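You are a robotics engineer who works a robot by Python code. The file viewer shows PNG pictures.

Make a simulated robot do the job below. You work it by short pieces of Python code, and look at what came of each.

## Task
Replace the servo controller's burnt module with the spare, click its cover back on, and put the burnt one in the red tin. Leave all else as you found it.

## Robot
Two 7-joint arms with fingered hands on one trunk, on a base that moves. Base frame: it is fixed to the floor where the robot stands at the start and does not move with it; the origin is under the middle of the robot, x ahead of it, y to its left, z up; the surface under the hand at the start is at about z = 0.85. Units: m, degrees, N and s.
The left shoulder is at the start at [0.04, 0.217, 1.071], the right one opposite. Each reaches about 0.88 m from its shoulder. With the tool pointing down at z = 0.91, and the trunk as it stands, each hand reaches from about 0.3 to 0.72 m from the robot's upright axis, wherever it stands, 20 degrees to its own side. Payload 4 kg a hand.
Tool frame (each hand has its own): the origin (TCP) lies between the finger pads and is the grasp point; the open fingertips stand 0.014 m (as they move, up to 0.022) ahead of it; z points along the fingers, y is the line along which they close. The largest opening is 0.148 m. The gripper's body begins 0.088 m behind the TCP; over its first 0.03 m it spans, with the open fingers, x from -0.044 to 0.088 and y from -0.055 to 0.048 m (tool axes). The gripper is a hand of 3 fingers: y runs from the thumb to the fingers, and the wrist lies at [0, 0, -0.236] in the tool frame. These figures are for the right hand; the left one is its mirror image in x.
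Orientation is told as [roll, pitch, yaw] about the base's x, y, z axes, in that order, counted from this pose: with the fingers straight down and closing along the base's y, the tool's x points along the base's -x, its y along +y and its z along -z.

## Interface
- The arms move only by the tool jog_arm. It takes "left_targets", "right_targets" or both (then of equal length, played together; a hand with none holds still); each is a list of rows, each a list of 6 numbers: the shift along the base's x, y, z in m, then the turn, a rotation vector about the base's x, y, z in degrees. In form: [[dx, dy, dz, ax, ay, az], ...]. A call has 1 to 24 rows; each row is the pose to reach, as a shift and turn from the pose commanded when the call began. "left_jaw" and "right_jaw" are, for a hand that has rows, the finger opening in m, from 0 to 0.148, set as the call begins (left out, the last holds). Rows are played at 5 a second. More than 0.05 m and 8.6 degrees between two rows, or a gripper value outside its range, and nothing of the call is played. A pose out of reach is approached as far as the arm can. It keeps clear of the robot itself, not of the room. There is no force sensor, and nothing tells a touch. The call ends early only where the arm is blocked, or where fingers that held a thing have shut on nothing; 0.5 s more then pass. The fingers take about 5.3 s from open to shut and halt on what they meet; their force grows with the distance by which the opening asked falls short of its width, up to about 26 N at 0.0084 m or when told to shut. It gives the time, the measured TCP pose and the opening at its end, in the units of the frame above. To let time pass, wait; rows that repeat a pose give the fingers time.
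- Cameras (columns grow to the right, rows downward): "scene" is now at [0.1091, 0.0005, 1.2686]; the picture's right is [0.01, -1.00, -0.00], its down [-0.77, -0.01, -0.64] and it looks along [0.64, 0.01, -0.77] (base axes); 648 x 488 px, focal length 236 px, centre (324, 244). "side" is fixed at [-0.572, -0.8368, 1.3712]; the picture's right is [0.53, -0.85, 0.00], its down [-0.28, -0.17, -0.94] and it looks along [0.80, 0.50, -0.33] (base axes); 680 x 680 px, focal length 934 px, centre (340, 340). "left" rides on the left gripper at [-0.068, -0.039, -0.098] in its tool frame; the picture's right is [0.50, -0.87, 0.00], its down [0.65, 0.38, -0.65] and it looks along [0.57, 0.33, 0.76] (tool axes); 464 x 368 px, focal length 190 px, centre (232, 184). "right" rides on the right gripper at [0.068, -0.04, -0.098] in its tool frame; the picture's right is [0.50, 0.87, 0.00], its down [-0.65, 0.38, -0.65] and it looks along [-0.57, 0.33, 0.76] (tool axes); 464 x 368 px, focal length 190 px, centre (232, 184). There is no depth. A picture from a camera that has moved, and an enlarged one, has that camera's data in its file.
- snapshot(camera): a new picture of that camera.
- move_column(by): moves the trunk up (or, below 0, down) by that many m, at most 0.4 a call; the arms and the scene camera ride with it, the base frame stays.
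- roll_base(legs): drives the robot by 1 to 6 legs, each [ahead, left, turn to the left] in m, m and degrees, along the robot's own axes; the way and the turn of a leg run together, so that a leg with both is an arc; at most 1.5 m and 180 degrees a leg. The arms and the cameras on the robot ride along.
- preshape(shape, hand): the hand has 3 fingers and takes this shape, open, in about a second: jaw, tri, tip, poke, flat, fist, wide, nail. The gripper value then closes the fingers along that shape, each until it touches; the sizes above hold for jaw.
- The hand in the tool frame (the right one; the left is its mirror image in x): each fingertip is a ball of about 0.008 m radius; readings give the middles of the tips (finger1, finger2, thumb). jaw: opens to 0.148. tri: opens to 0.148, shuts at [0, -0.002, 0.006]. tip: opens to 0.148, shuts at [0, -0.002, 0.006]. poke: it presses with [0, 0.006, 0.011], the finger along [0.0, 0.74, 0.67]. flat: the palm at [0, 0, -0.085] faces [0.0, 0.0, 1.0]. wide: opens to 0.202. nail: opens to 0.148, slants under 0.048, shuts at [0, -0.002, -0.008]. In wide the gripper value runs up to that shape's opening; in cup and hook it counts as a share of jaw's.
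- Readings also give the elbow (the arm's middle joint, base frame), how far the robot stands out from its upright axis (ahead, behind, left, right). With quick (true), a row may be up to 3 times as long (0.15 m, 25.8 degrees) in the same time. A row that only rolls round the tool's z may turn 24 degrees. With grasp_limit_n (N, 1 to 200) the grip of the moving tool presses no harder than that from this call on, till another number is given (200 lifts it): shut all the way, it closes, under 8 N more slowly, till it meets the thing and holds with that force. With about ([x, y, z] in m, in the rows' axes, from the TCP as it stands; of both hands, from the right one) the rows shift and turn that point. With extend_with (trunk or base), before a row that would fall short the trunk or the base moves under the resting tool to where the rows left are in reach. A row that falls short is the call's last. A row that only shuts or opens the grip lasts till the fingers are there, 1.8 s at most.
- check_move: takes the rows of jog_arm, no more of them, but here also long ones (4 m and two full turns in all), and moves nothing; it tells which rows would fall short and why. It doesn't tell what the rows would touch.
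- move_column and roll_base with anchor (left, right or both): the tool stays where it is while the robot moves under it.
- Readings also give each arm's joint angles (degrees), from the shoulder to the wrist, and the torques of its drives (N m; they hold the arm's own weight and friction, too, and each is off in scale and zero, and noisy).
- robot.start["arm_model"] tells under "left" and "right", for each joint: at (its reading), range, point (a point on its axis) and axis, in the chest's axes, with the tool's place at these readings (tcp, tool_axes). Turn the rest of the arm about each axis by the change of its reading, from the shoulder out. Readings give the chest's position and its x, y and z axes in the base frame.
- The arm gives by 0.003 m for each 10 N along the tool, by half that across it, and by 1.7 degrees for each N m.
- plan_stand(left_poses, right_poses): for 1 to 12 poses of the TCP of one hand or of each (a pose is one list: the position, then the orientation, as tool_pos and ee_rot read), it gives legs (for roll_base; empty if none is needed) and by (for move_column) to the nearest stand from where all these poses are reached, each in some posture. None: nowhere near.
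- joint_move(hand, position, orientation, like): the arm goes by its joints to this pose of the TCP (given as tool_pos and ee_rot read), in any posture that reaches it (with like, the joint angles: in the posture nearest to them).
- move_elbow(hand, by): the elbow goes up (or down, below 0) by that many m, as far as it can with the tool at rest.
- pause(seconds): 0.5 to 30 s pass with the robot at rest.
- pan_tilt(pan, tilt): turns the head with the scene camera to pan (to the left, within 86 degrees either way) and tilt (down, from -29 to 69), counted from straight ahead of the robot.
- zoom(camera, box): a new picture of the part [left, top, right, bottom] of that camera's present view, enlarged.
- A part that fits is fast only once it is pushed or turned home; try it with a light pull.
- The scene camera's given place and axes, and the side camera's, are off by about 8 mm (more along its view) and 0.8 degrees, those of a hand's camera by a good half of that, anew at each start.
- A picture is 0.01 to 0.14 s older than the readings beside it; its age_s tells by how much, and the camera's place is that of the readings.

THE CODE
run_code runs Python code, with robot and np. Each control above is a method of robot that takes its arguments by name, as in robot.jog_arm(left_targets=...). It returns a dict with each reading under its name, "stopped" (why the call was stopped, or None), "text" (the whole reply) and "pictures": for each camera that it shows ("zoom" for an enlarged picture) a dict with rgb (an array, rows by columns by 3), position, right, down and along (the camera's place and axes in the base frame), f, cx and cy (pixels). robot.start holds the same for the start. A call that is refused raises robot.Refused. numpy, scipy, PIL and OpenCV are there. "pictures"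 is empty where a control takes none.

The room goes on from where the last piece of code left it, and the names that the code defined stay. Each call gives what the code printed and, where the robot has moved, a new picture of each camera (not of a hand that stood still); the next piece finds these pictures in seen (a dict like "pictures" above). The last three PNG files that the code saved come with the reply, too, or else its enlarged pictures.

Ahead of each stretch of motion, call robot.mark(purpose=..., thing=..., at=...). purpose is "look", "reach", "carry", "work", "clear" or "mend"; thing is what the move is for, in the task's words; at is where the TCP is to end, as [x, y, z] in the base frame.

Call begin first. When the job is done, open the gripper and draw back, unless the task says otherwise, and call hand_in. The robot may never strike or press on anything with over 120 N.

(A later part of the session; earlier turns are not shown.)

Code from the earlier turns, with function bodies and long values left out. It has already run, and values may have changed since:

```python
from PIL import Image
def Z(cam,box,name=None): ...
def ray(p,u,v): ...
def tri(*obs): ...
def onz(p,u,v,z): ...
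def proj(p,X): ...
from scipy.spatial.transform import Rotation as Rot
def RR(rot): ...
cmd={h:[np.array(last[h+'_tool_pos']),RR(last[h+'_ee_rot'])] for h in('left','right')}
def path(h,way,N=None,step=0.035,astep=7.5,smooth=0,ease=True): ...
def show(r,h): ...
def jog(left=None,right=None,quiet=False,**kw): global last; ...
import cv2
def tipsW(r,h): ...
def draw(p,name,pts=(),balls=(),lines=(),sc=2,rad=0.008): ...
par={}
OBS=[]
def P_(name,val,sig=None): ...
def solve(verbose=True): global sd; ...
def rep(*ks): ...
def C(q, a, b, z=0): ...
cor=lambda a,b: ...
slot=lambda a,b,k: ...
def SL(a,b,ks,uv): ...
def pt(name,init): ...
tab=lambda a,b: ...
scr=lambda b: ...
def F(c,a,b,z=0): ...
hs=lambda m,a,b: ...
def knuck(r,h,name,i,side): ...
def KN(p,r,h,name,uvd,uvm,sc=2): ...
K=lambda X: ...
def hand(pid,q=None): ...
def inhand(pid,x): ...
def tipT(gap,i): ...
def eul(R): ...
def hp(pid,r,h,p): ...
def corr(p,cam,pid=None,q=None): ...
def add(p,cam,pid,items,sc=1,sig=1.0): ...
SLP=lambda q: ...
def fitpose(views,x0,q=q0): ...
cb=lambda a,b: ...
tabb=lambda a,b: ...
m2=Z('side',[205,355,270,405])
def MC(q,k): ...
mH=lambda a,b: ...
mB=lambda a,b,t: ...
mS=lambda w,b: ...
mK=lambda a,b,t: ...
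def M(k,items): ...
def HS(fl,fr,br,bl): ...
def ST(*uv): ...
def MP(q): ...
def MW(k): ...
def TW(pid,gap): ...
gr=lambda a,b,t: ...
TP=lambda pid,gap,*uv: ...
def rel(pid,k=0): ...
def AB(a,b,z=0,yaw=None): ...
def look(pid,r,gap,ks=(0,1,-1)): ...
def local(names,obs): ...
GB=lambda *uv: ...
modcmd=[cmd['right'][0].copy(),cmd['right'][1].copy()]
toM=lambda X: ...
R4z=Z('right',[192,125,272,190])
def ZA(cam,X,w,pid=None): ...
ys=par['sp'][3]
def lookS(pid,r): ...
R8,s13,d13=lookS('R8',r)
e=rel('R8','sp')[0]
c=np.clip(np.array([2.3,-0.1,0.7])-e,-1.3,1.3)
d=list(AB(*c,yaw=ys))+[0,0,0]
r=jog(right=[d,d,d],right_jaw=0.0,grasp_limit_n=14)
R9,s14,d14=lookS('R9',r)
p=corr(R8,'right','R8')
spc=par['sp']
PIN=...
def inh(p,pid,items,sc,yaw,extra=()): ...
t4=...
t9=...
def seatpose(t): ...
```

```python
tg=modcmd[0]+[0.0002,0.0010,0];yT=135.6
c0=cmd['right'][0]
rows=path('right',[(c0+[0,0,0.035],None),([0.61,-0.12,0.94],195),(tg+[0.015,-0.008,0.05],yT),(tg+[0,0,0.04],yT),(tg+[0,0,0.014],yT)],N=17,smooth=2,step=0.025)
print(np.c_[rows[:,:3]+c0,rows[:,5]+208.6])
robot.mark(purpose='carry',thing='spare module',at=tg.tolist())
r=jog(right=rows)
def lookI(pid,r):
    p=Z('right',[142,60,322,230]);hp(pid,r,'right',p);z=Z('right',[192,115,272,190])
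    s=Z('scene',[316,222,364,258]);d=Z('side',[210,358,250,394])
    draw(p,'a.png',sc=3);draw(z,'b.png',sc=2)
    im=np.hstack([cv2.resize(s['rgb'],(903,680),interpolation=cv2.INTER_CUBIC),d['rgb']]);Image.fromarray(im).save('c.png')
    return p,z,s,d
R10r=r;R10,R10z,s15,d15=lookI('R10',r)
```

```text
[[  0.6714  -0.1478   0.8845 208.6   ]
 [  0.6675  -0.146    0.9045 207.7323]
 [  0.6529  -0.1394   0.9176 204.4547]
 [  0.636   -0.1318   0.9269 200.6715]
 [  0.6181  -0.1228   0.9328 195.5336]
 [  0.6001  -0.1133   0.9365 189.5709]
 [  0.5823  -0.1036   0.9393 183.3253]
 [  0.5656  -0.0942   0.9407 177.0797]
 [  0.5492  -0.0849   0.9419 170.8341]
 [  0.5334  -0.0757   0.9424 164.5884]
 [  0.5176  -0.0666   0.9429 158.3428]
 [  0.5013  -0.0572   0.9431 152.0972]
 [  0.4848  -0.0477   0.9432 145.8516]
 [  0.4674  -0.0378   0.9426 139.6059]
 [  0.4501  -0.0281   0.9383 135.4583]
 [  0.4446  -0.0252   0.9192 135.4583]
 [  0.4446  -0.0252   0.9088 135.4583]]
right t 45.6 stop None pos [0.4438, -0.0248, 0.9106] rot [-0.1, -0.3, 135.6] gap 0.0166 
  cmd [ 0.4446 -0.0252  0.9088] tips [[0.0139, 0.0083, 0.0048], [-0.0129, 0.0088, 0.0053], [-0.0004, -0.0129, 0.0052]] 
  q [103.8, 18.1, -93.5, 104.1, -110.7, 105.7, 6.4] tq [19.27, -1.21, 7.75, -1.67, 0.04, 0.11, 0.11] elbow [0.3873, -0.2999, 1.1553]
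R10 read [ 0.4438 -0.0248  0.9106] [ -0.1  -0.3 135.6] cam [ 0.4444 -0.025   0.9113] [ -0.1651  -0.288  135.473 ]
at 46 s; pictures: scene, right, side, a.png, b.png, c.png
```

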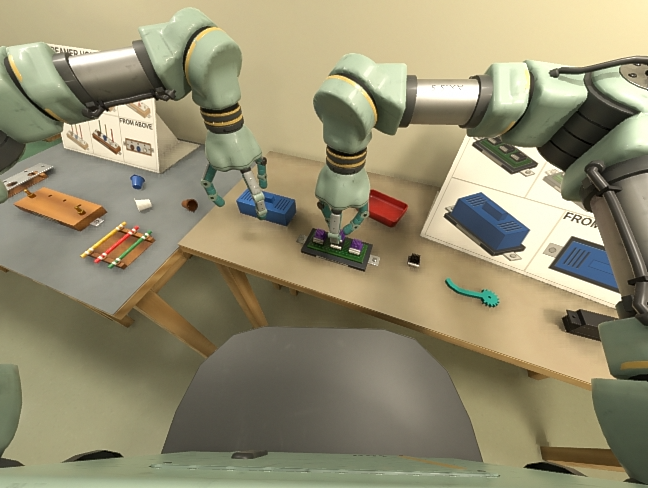

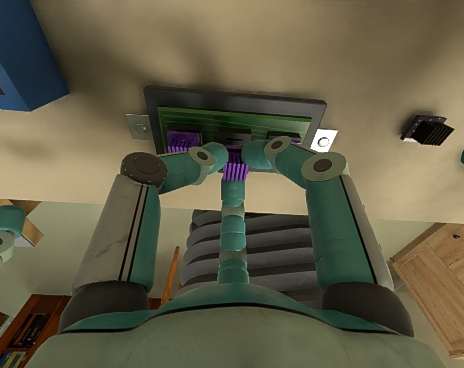

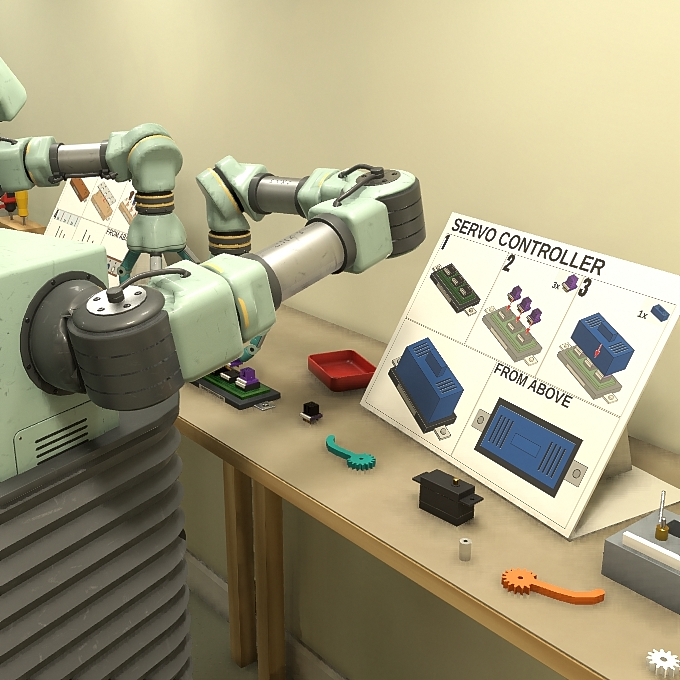

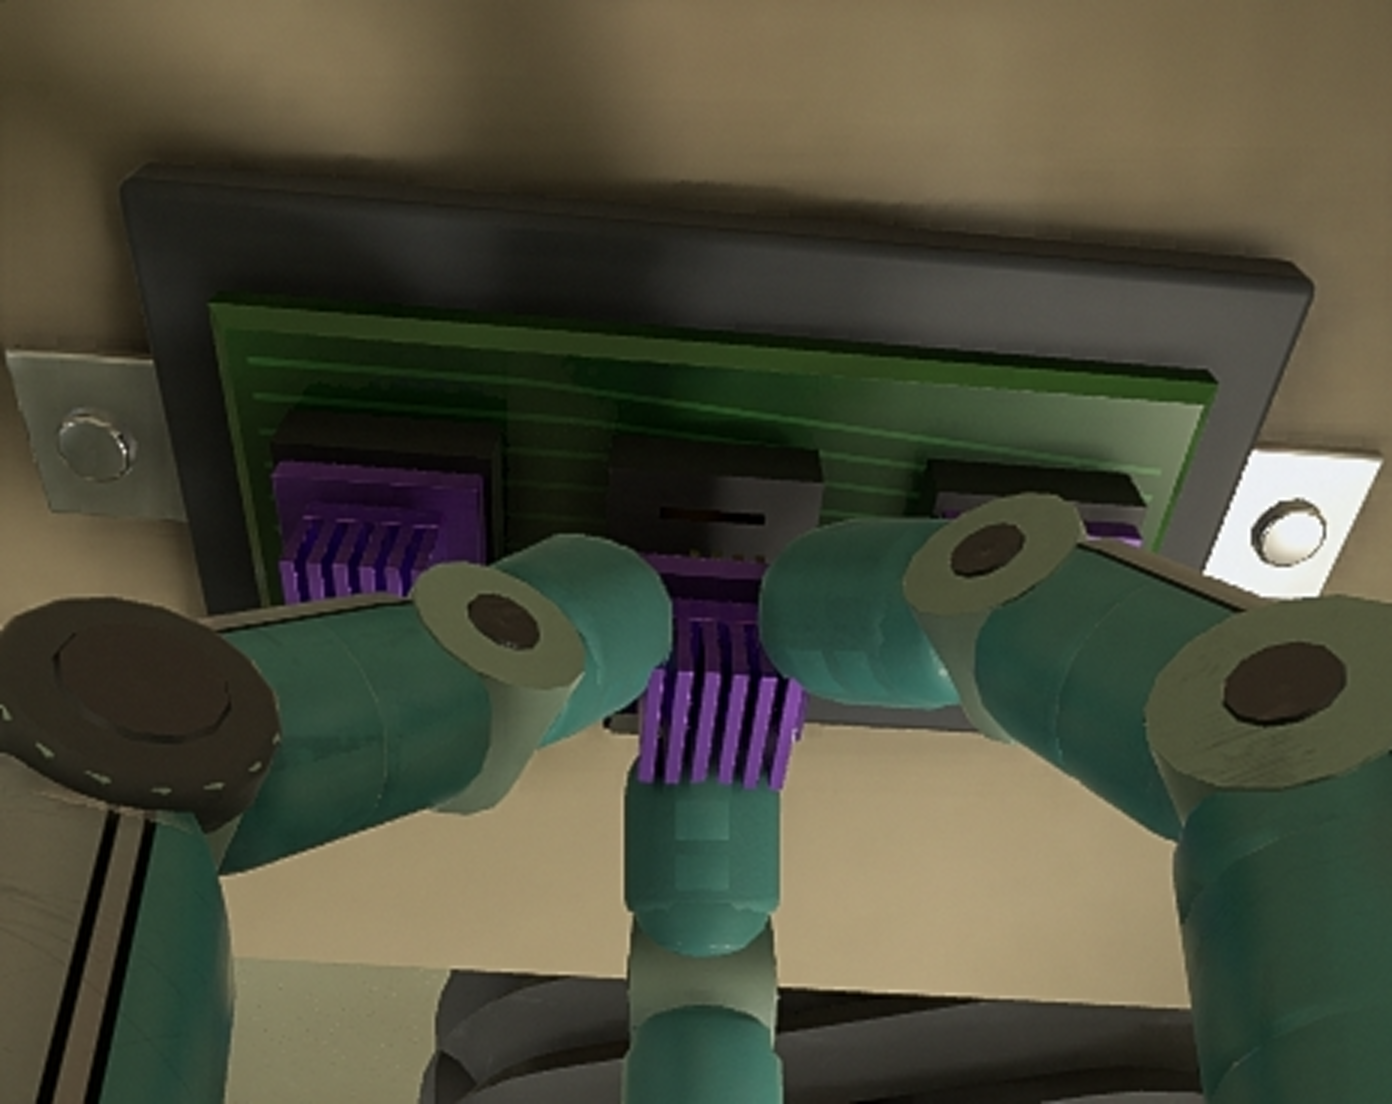

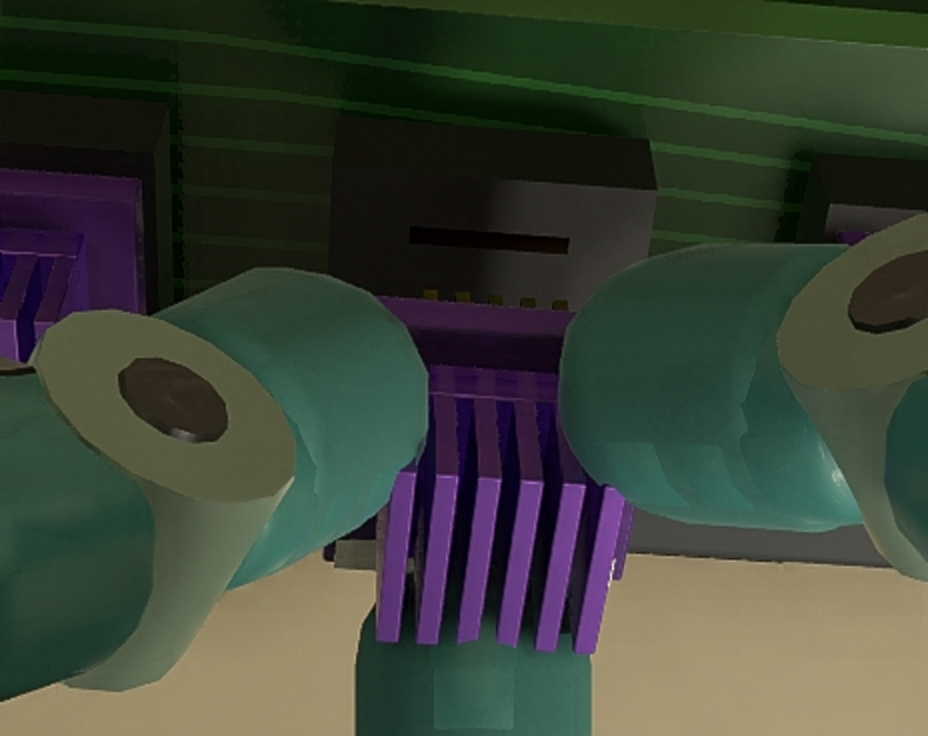

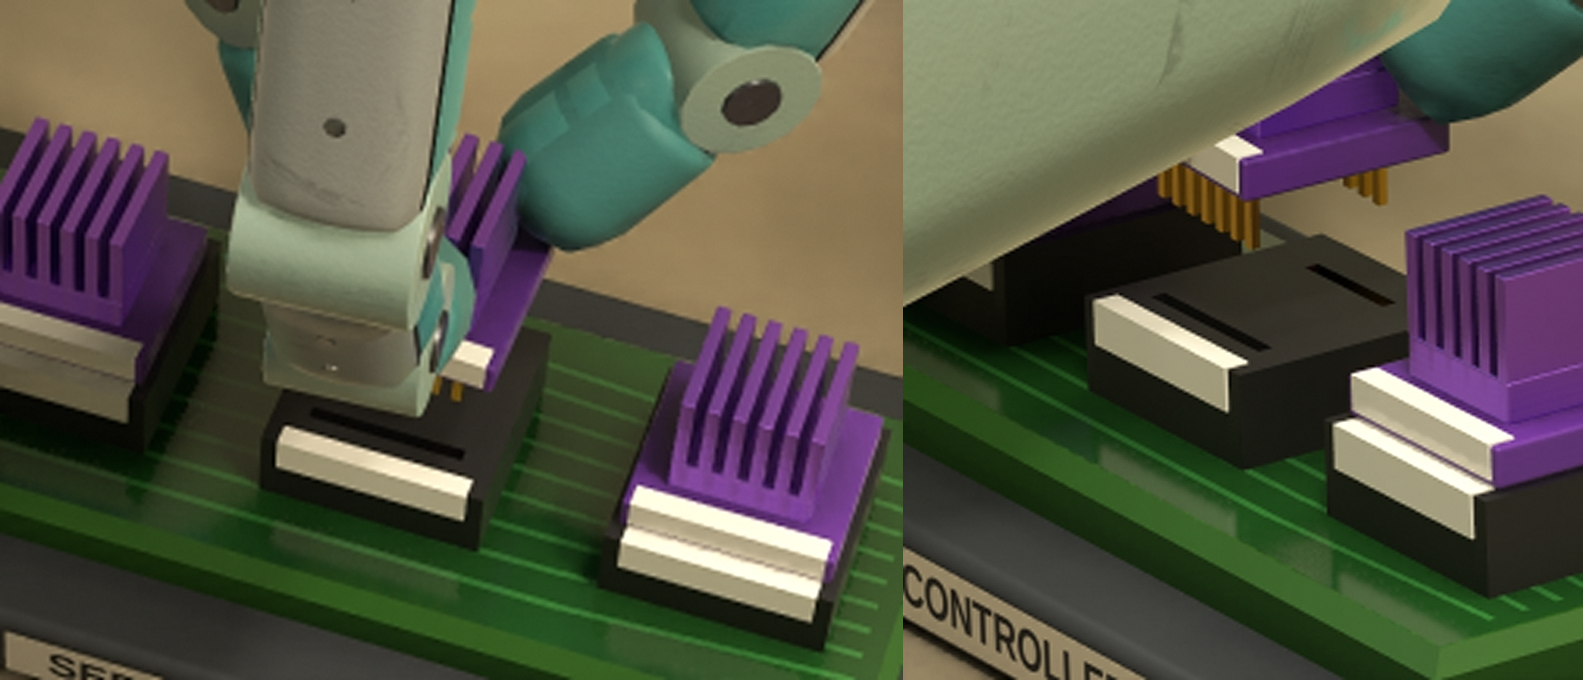

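```python
add(R10,'right','R10',GB((218,292),(208,304),(1210,369),(1219,383))+[(tab(1,1),(5,350)),(tab(-1,1),(50,511)),(tab(1,-1),(1384,459))]+M(-1,[(mK(1,1,0),(927,459)),(mK(1,-1,0),(1130,474)),(mK(1,-1,1),(1146,506))]),3,0.7)
add(R10z,'right','R10',M(0,[(mK(1,-1,1),(658,190)),(mK(1,-1,0),(648,140))]),2,0.8)
local(['n_R10'],OBS[-2:]);print(hand('R10')[0],rel('R10'))
add(s15,'scene','S15',M(0,[(mK(-1,1,0),(260,487)),(mK(-1,-1,0),(477,549))])+M(-1,HS((683,406),(824,444),(859,345),(718,306))+ST(None,None,(628,503),(829,560))),1.3935,1.2)
local(['n_S15'],OBS[-1:])
nn=lambda it:[i for i in it if i[1] is not None]
it=HS((377,641),(595,655),(626,488),(394,471))+ST((335,539),None,(335,567))+[(PIN[0],(431,289)),(PIN[1],(561,299)),(mB(-1,1,1),(324,560)),(mB(-1,-1,1),(622,579))]
vd=(corr(d15,'side','D0'),nn(ST(None,(360,153),None,(337,160),None,(336,193))+[(mB(1,-1,0),(545,152)),(mB(-1,-1,0),(340,199))]),1)
vs=(corr(s15,'scene','S15'),nn(ST(None,(494,351),None,(489,367),None,(485,388))+HS(None,None,(527,153),None)),1.3935)
mc=MC(par,0)
for ex in([],[vd,vs]):
    t10=inh(R10z,'R10',it,2,-19,ex);o,R=hand('R10');Rm=R@t10[1];om=o+R@t10[0]
    print(' pins centre',toM(om+Rm@[0,0,-0.0245]),'top',toM(om))
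so,sR=seatpose(t10);print(so,eul(sR),'move',toM(so)-toM(o),Rot.from_matrix(sR@R.T).as_rotvec(degrees=True))
pr=corr(R10z,'right','R10');pd=corr(d15,'side','D0');ps=corr(s15,'scene','S15')
x,e=tri((pr,561.5/2,301/2),(pd,478,203));print('back right pin',toM(x),e)
x,e=tri((ps,456.5/1.3935,398/1.3935),(pd,350,246));print('front right pin',toM(x),e)
print('back slot',[toM(onz(pr,(u+.5)/2,(v+.5)/2,mc[2]-0.0179)) for u,v in[(410,225),(568,254)]])
print('slots side',[toM(onz(pd,u-903,v,mc[2]-0.0179)) for u,v in[(1161,295),(1264,348),(1312,266),(1388,303)]])
```

```text
rms 0.67 max 1.1 sd [0.0001 0.0001 0.0002 0.0924 0.114  0.0651]
[ 0.4434 -0.0248  0.9102] (array([ 3.0081,  1.2665, 15.6457]), array([ -0.0861,  -0.2986, 154.2335]))
rms 0.63 max 1.2 sd [0.0005 0.0005 0.0007 0.0604 0.0605 0.072 ]
module [  0.4406  -0.0262   0.9113   1.7927   0.7949 -20.3828] rms 0.87 in tool [-0.9877  2.966  -1.0773]
 pins centre [ 0.5153 -0.2036 -7.7619] top [ 0.8336 -0.9792 16.7237]
module [  0.44    -0.026    0.9106   1.9275   0.5397 -20.5133] rms 1.94 in tool [-1.5354  3.2464 -0.3825]
 pins centre [ 0.0099 -0.1605 -8.4537] top [ 0.2157 -0.9911 16.0314]
[ 0.4434 -0.0237  0.8941] [  1.4545   0.9794 137.1821] move [ -0.2812   1.0605 -16.0842] [-1.9968  0.14    1.7307]
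back right pin [ 7.5101 -5.3677 -8.6009] [0.2, 0.2]
front right pin [-8.0093 -7.4259 -8.5052] [0.0, 0.0]
back slot [array([  8.3041,   6.5059, -17.9   ]), array([  6.7616,  -6.4937, -17.9   ])]
slots side [array([ -8.1562,   8.2706, -17.9   ]), array([ -8.1987,  -9.0291, -17.9   ]), array([  6.8372,   5.947 , -17.9   ]), array([  7.0039,  -6.4469, -17.9   ])]
at 46 s; pictures: none, as the robot has not moved
```

```python
e=np.r_[AB(-0.1,1.0,-7.8),-1.85,0.14,1.6]
r=jog(right=[e*[.5,.5,.35,.5,.5,.5],e*[1,1,.75,1,1,1],e])
R11r=r;R11,R11z,s16,d16=lookI('R11',r)
```

```text
right t 46.5 stop None pos [0.4431, -0.0237, 0.9023] rot [1.5, 1.1, 137.2] gap 0.0166 
  cmd [ 0.4449 -0.0242  0.901 ] tips [[0.0139, 0.0083, 0.0048], [-0.0129, 0.0088, 0.0053], [-0.0004, -0.0129, 0.0052]] 
  q [103.9, 16.5, -95.2, 103.4, -111.2, 106.2, 5.0] tq [18.34, -1.51, 7.81, -1.07, -0.12, 0.05, 0.17] elbow [0.3881, -0.2919, 1.155]
R11 read [ 0.4431 -0.0237  0.9023] [  1.5   1.1 137.2] cam [ 0.443  -0.0239  0.902 ] [  1.4055   1.018  137.1413]
at 47 s; pictures: scene, right, side, a.png, b.png, c.png
```

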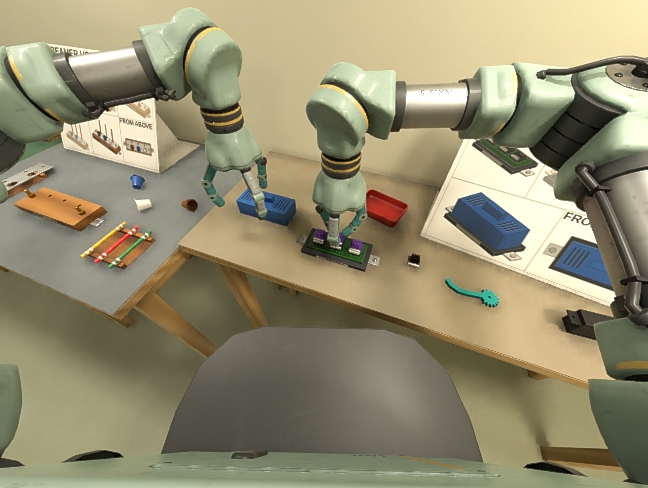

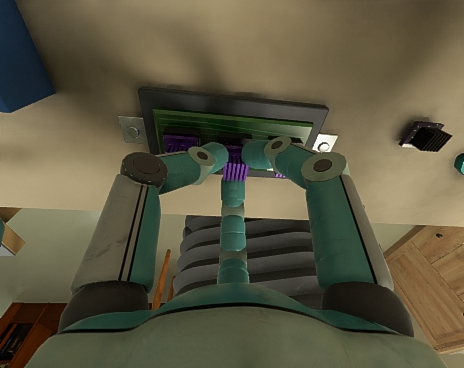

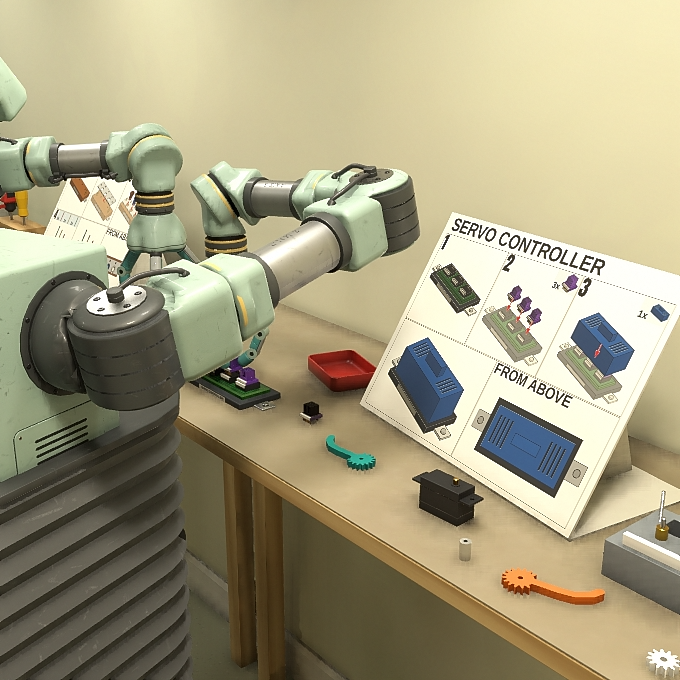

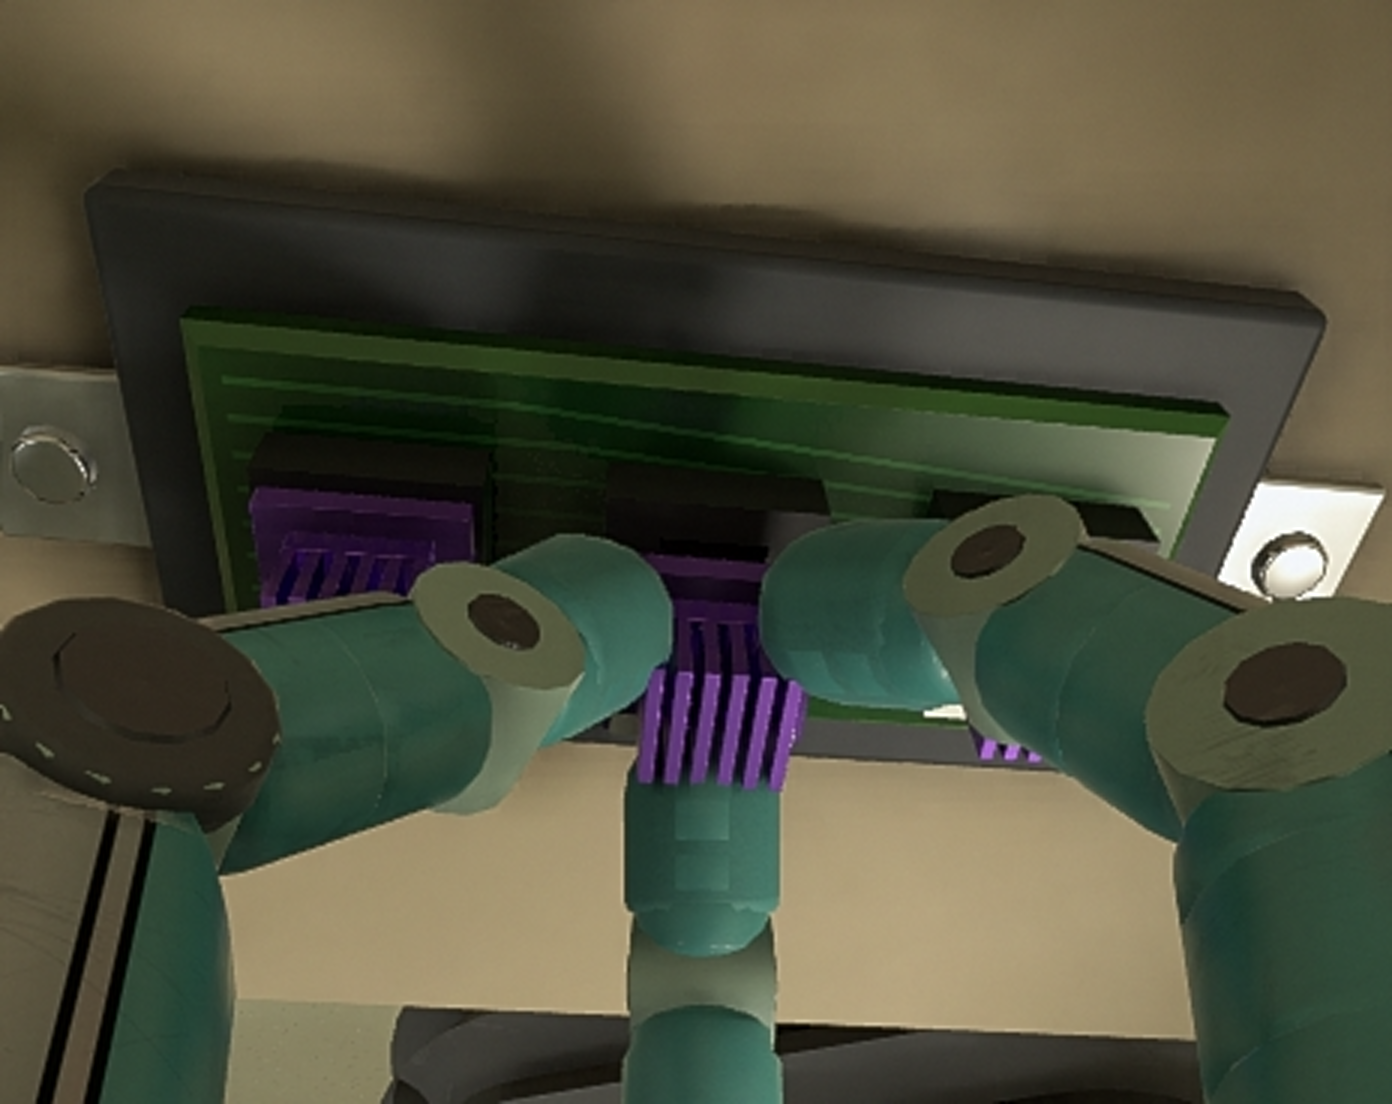

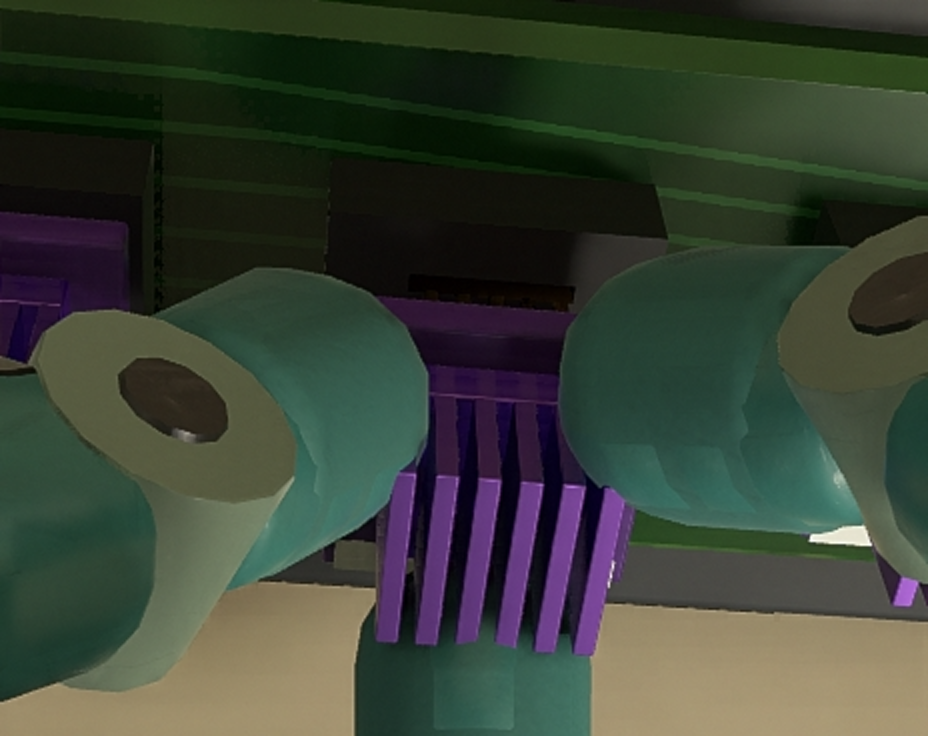

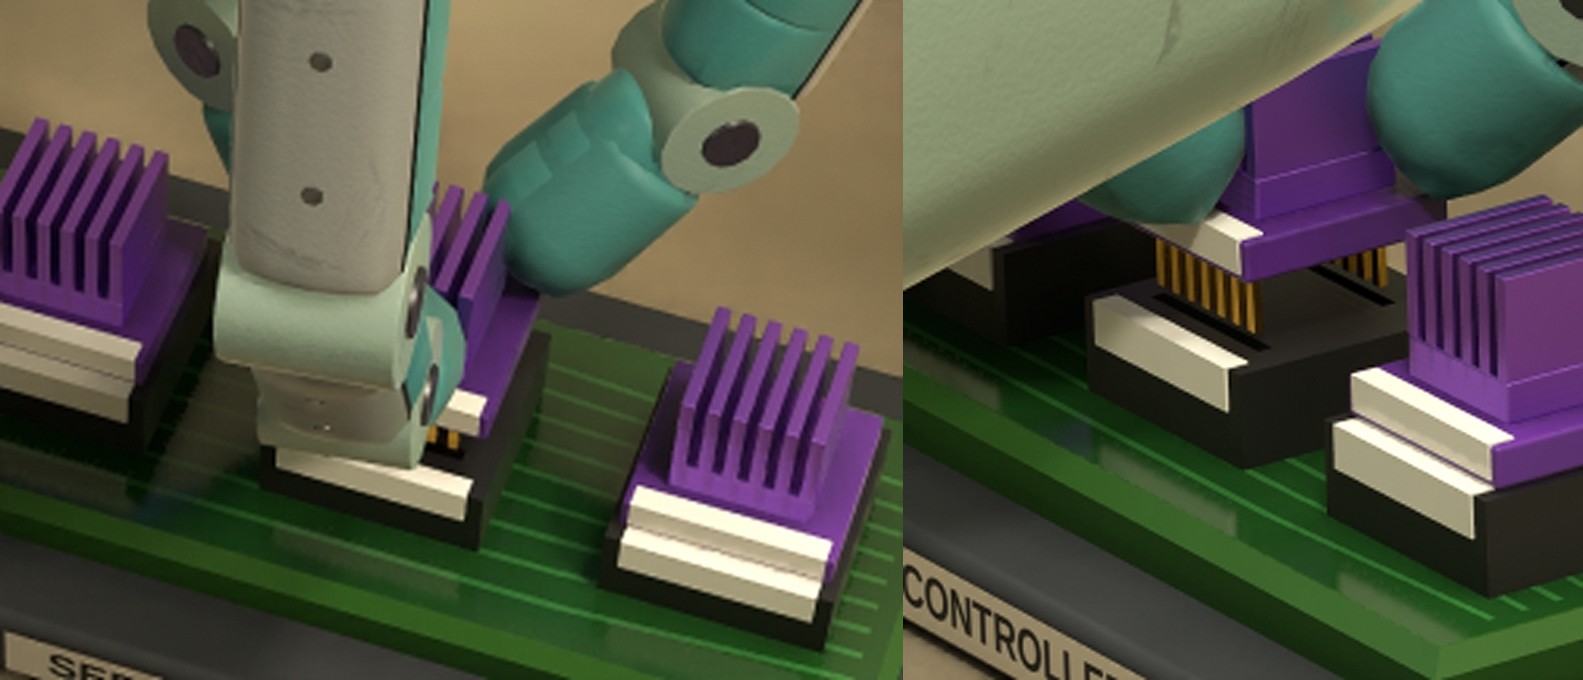

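```python
robot.mark(purpose='work',thing='spare module',at=(cmd['right'][0]+[0,0,-0.008]).tolist())
r=jog(right=[[0,0,-z,0,0,0] for z in (0.002,0.004,0.006,0.008,0.010,0.012)])
R12r=r;R12,R12z,s17,d17=lookI('R12',r)
```

```text
right t 48.2 stop None pos [0.4424, -0.0241, 0.8945] rot [1.3, 1.1, 137.0] gap 0.0167 
  cmd [ 0.4449 -0.0242  0.889 ] tips [[0.0139, 0.0083, 0.0048], [-0.0129, 0.0088, 0.0053], [-0.0006, -0.0122, 0.0055]] 
  q [103.1, 16.5, -95.5, 103.7, -111.8, 105.5, 5.7] tq [14.63, -2.3, 5.21, -0.22, 0.13, -0.01, 0.18] elbow [0.3887, -0.2903, 1.1473]
R12 read [ 0.4424 -0.0241  0.8945] [  1.3   1.1 137. ] cam [ 0.4431 -0.0243  0.8954] [  1.2117   1.0477 136.9191]
at 48 s; pictures: scene, right, side, a.png, b.png, c.png
```

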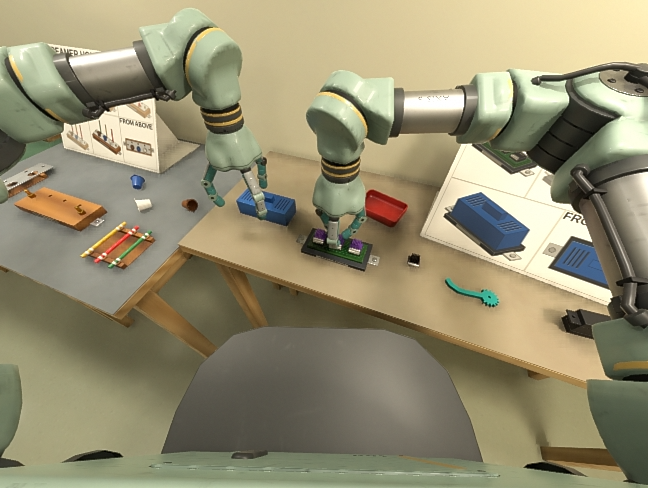

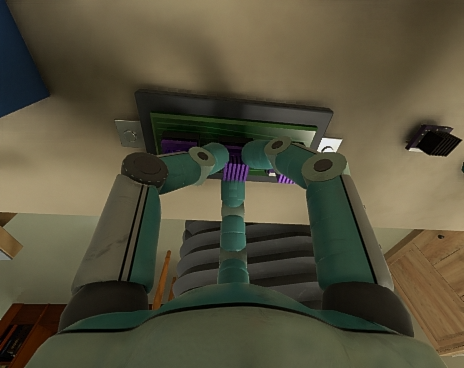

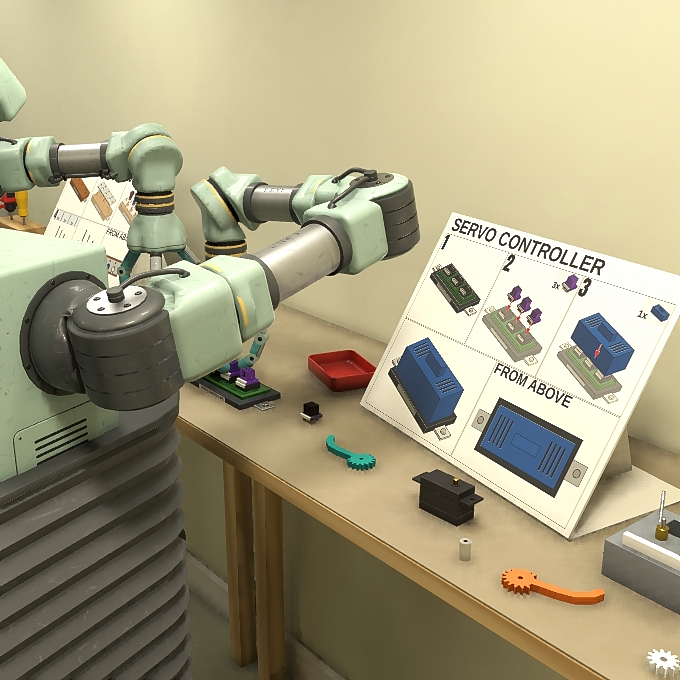

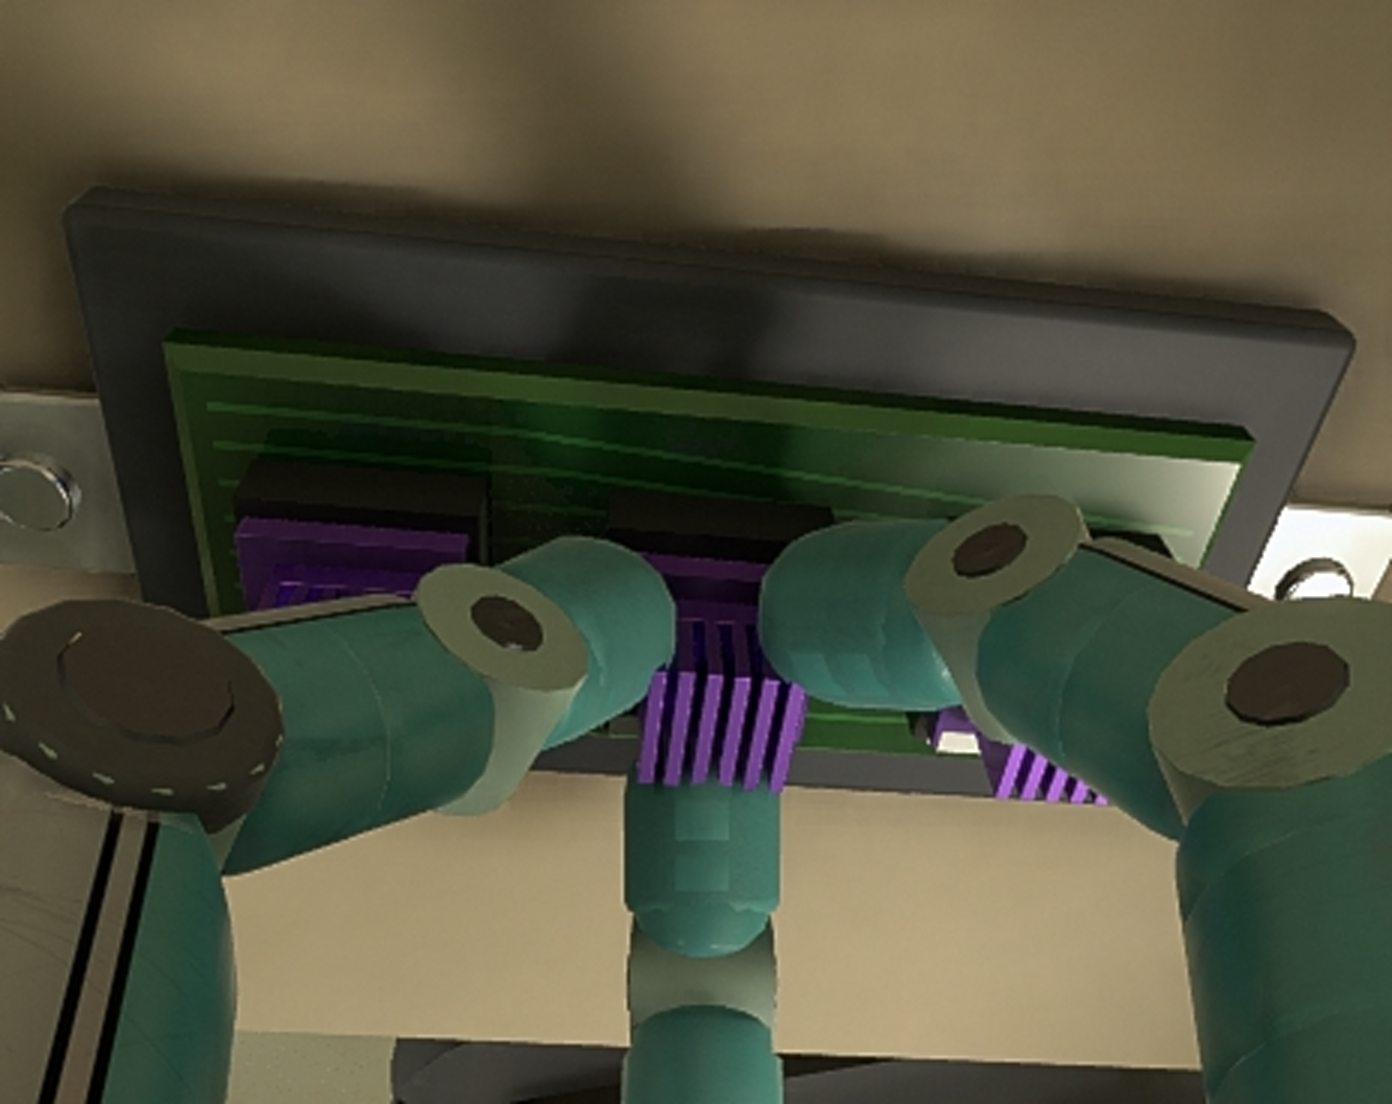

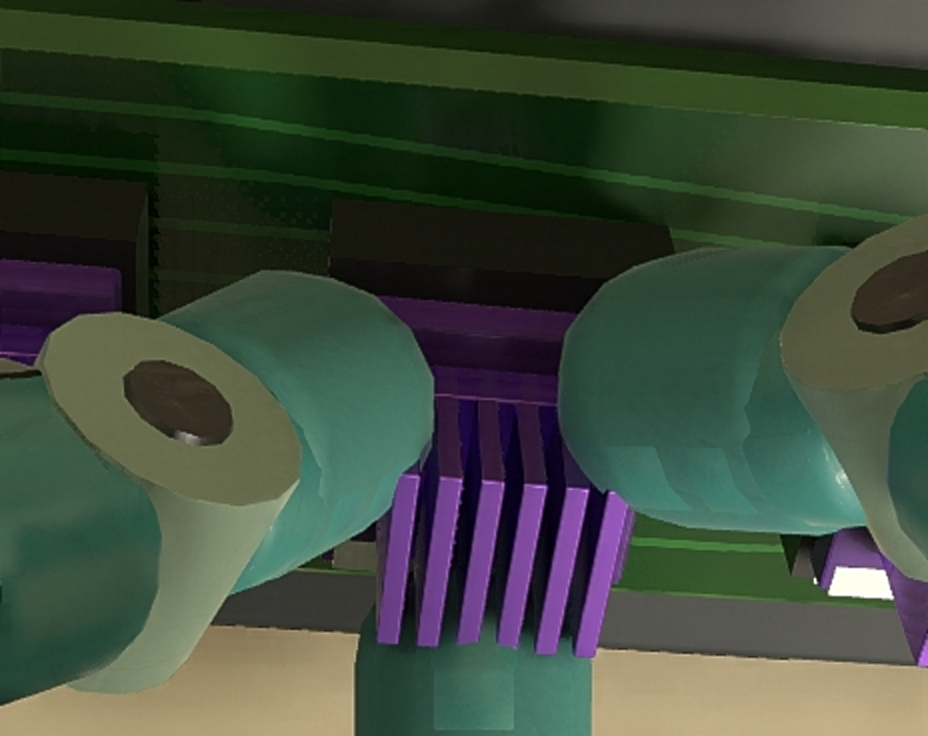

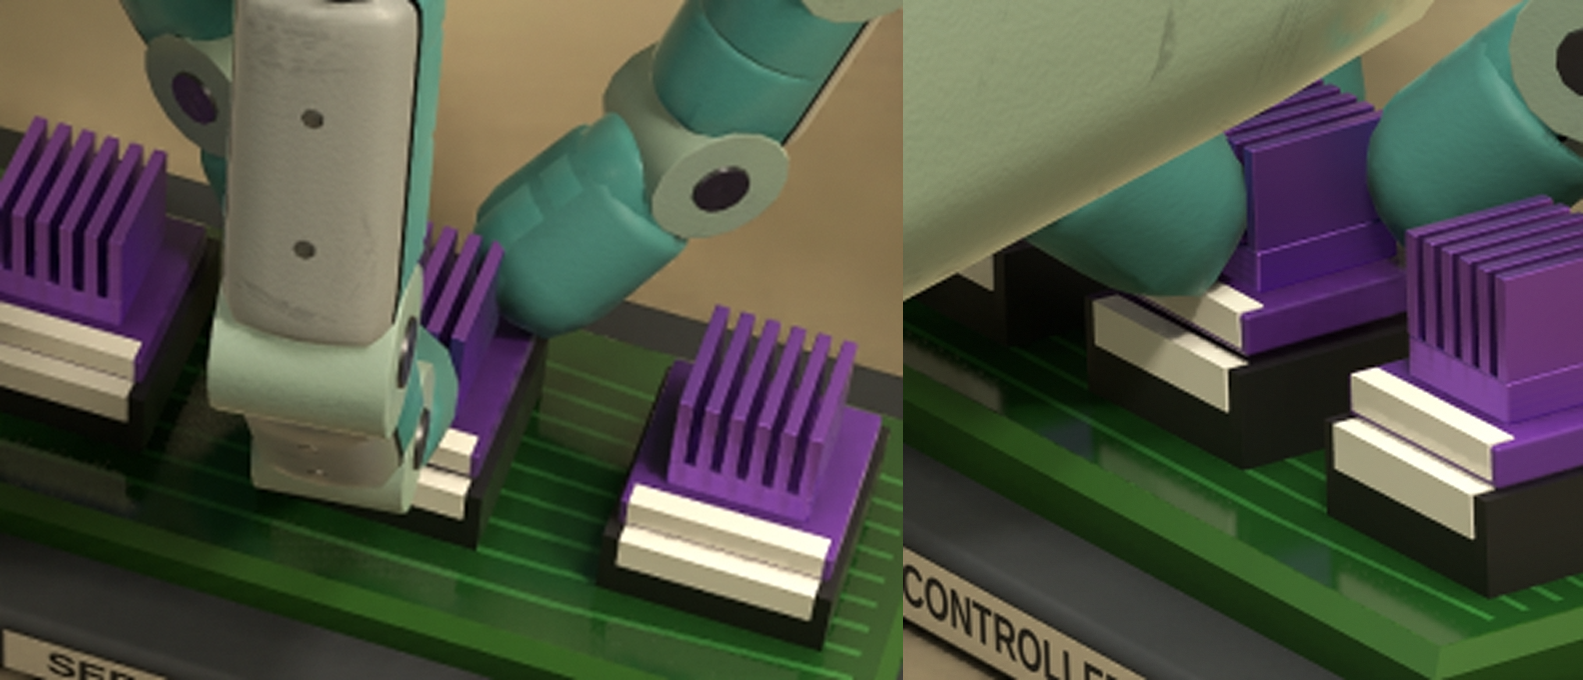

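```python
r=jog(right=[[0,0,-z,0,0,0] for z in (0.0012,0.0024,0.0035)])
R13r=r;R13,R13z,s18,d18=lookI('R13',r)
ref=proj(d18,onz(m2,395.5/1.5,426.5/1.5,0.88)),proj(d18,onz(m2,395.5/1.5,463.5/1.5,0.88));print('where the old stripe corner was',ref[0]+[903,0],ref[1]+[903,0])
```

```text
right t 49.0 stop None pos [0.4427, -0.0242, 0.8939] rot [1.3, 1.1, 137.1] gap 0.0167 
  cmd [ 0.4449 -0.0242  0.8855] tips [[0.0139, 0.0083, 0.0048], [-0.0129, 0.0082, 0.0036], [-0.0006, -0.0122, 0.0055]] 
  q [102.9, 16.6, -95.6, 103.7, -111.9, 105.3, 5.7] tq [13.24, -2.08, 3.37, -0.74, 0.04, -0.04, 0.11] elbow [0.3895, -0.2918, 1.1504]
R13 read [ 0.4427 -0.0242  0.8939] [  1.3   1.1 137.1] cam [ 0.4437 -0.0228  0.894 ] [  1.3187   1.1006 137.1366]
where the old stripe corner was [1245.8055  319.1231] [1245.8049  356.8515]
at 49 s; pictures: scene, side, a.png, b.png, c.png
```

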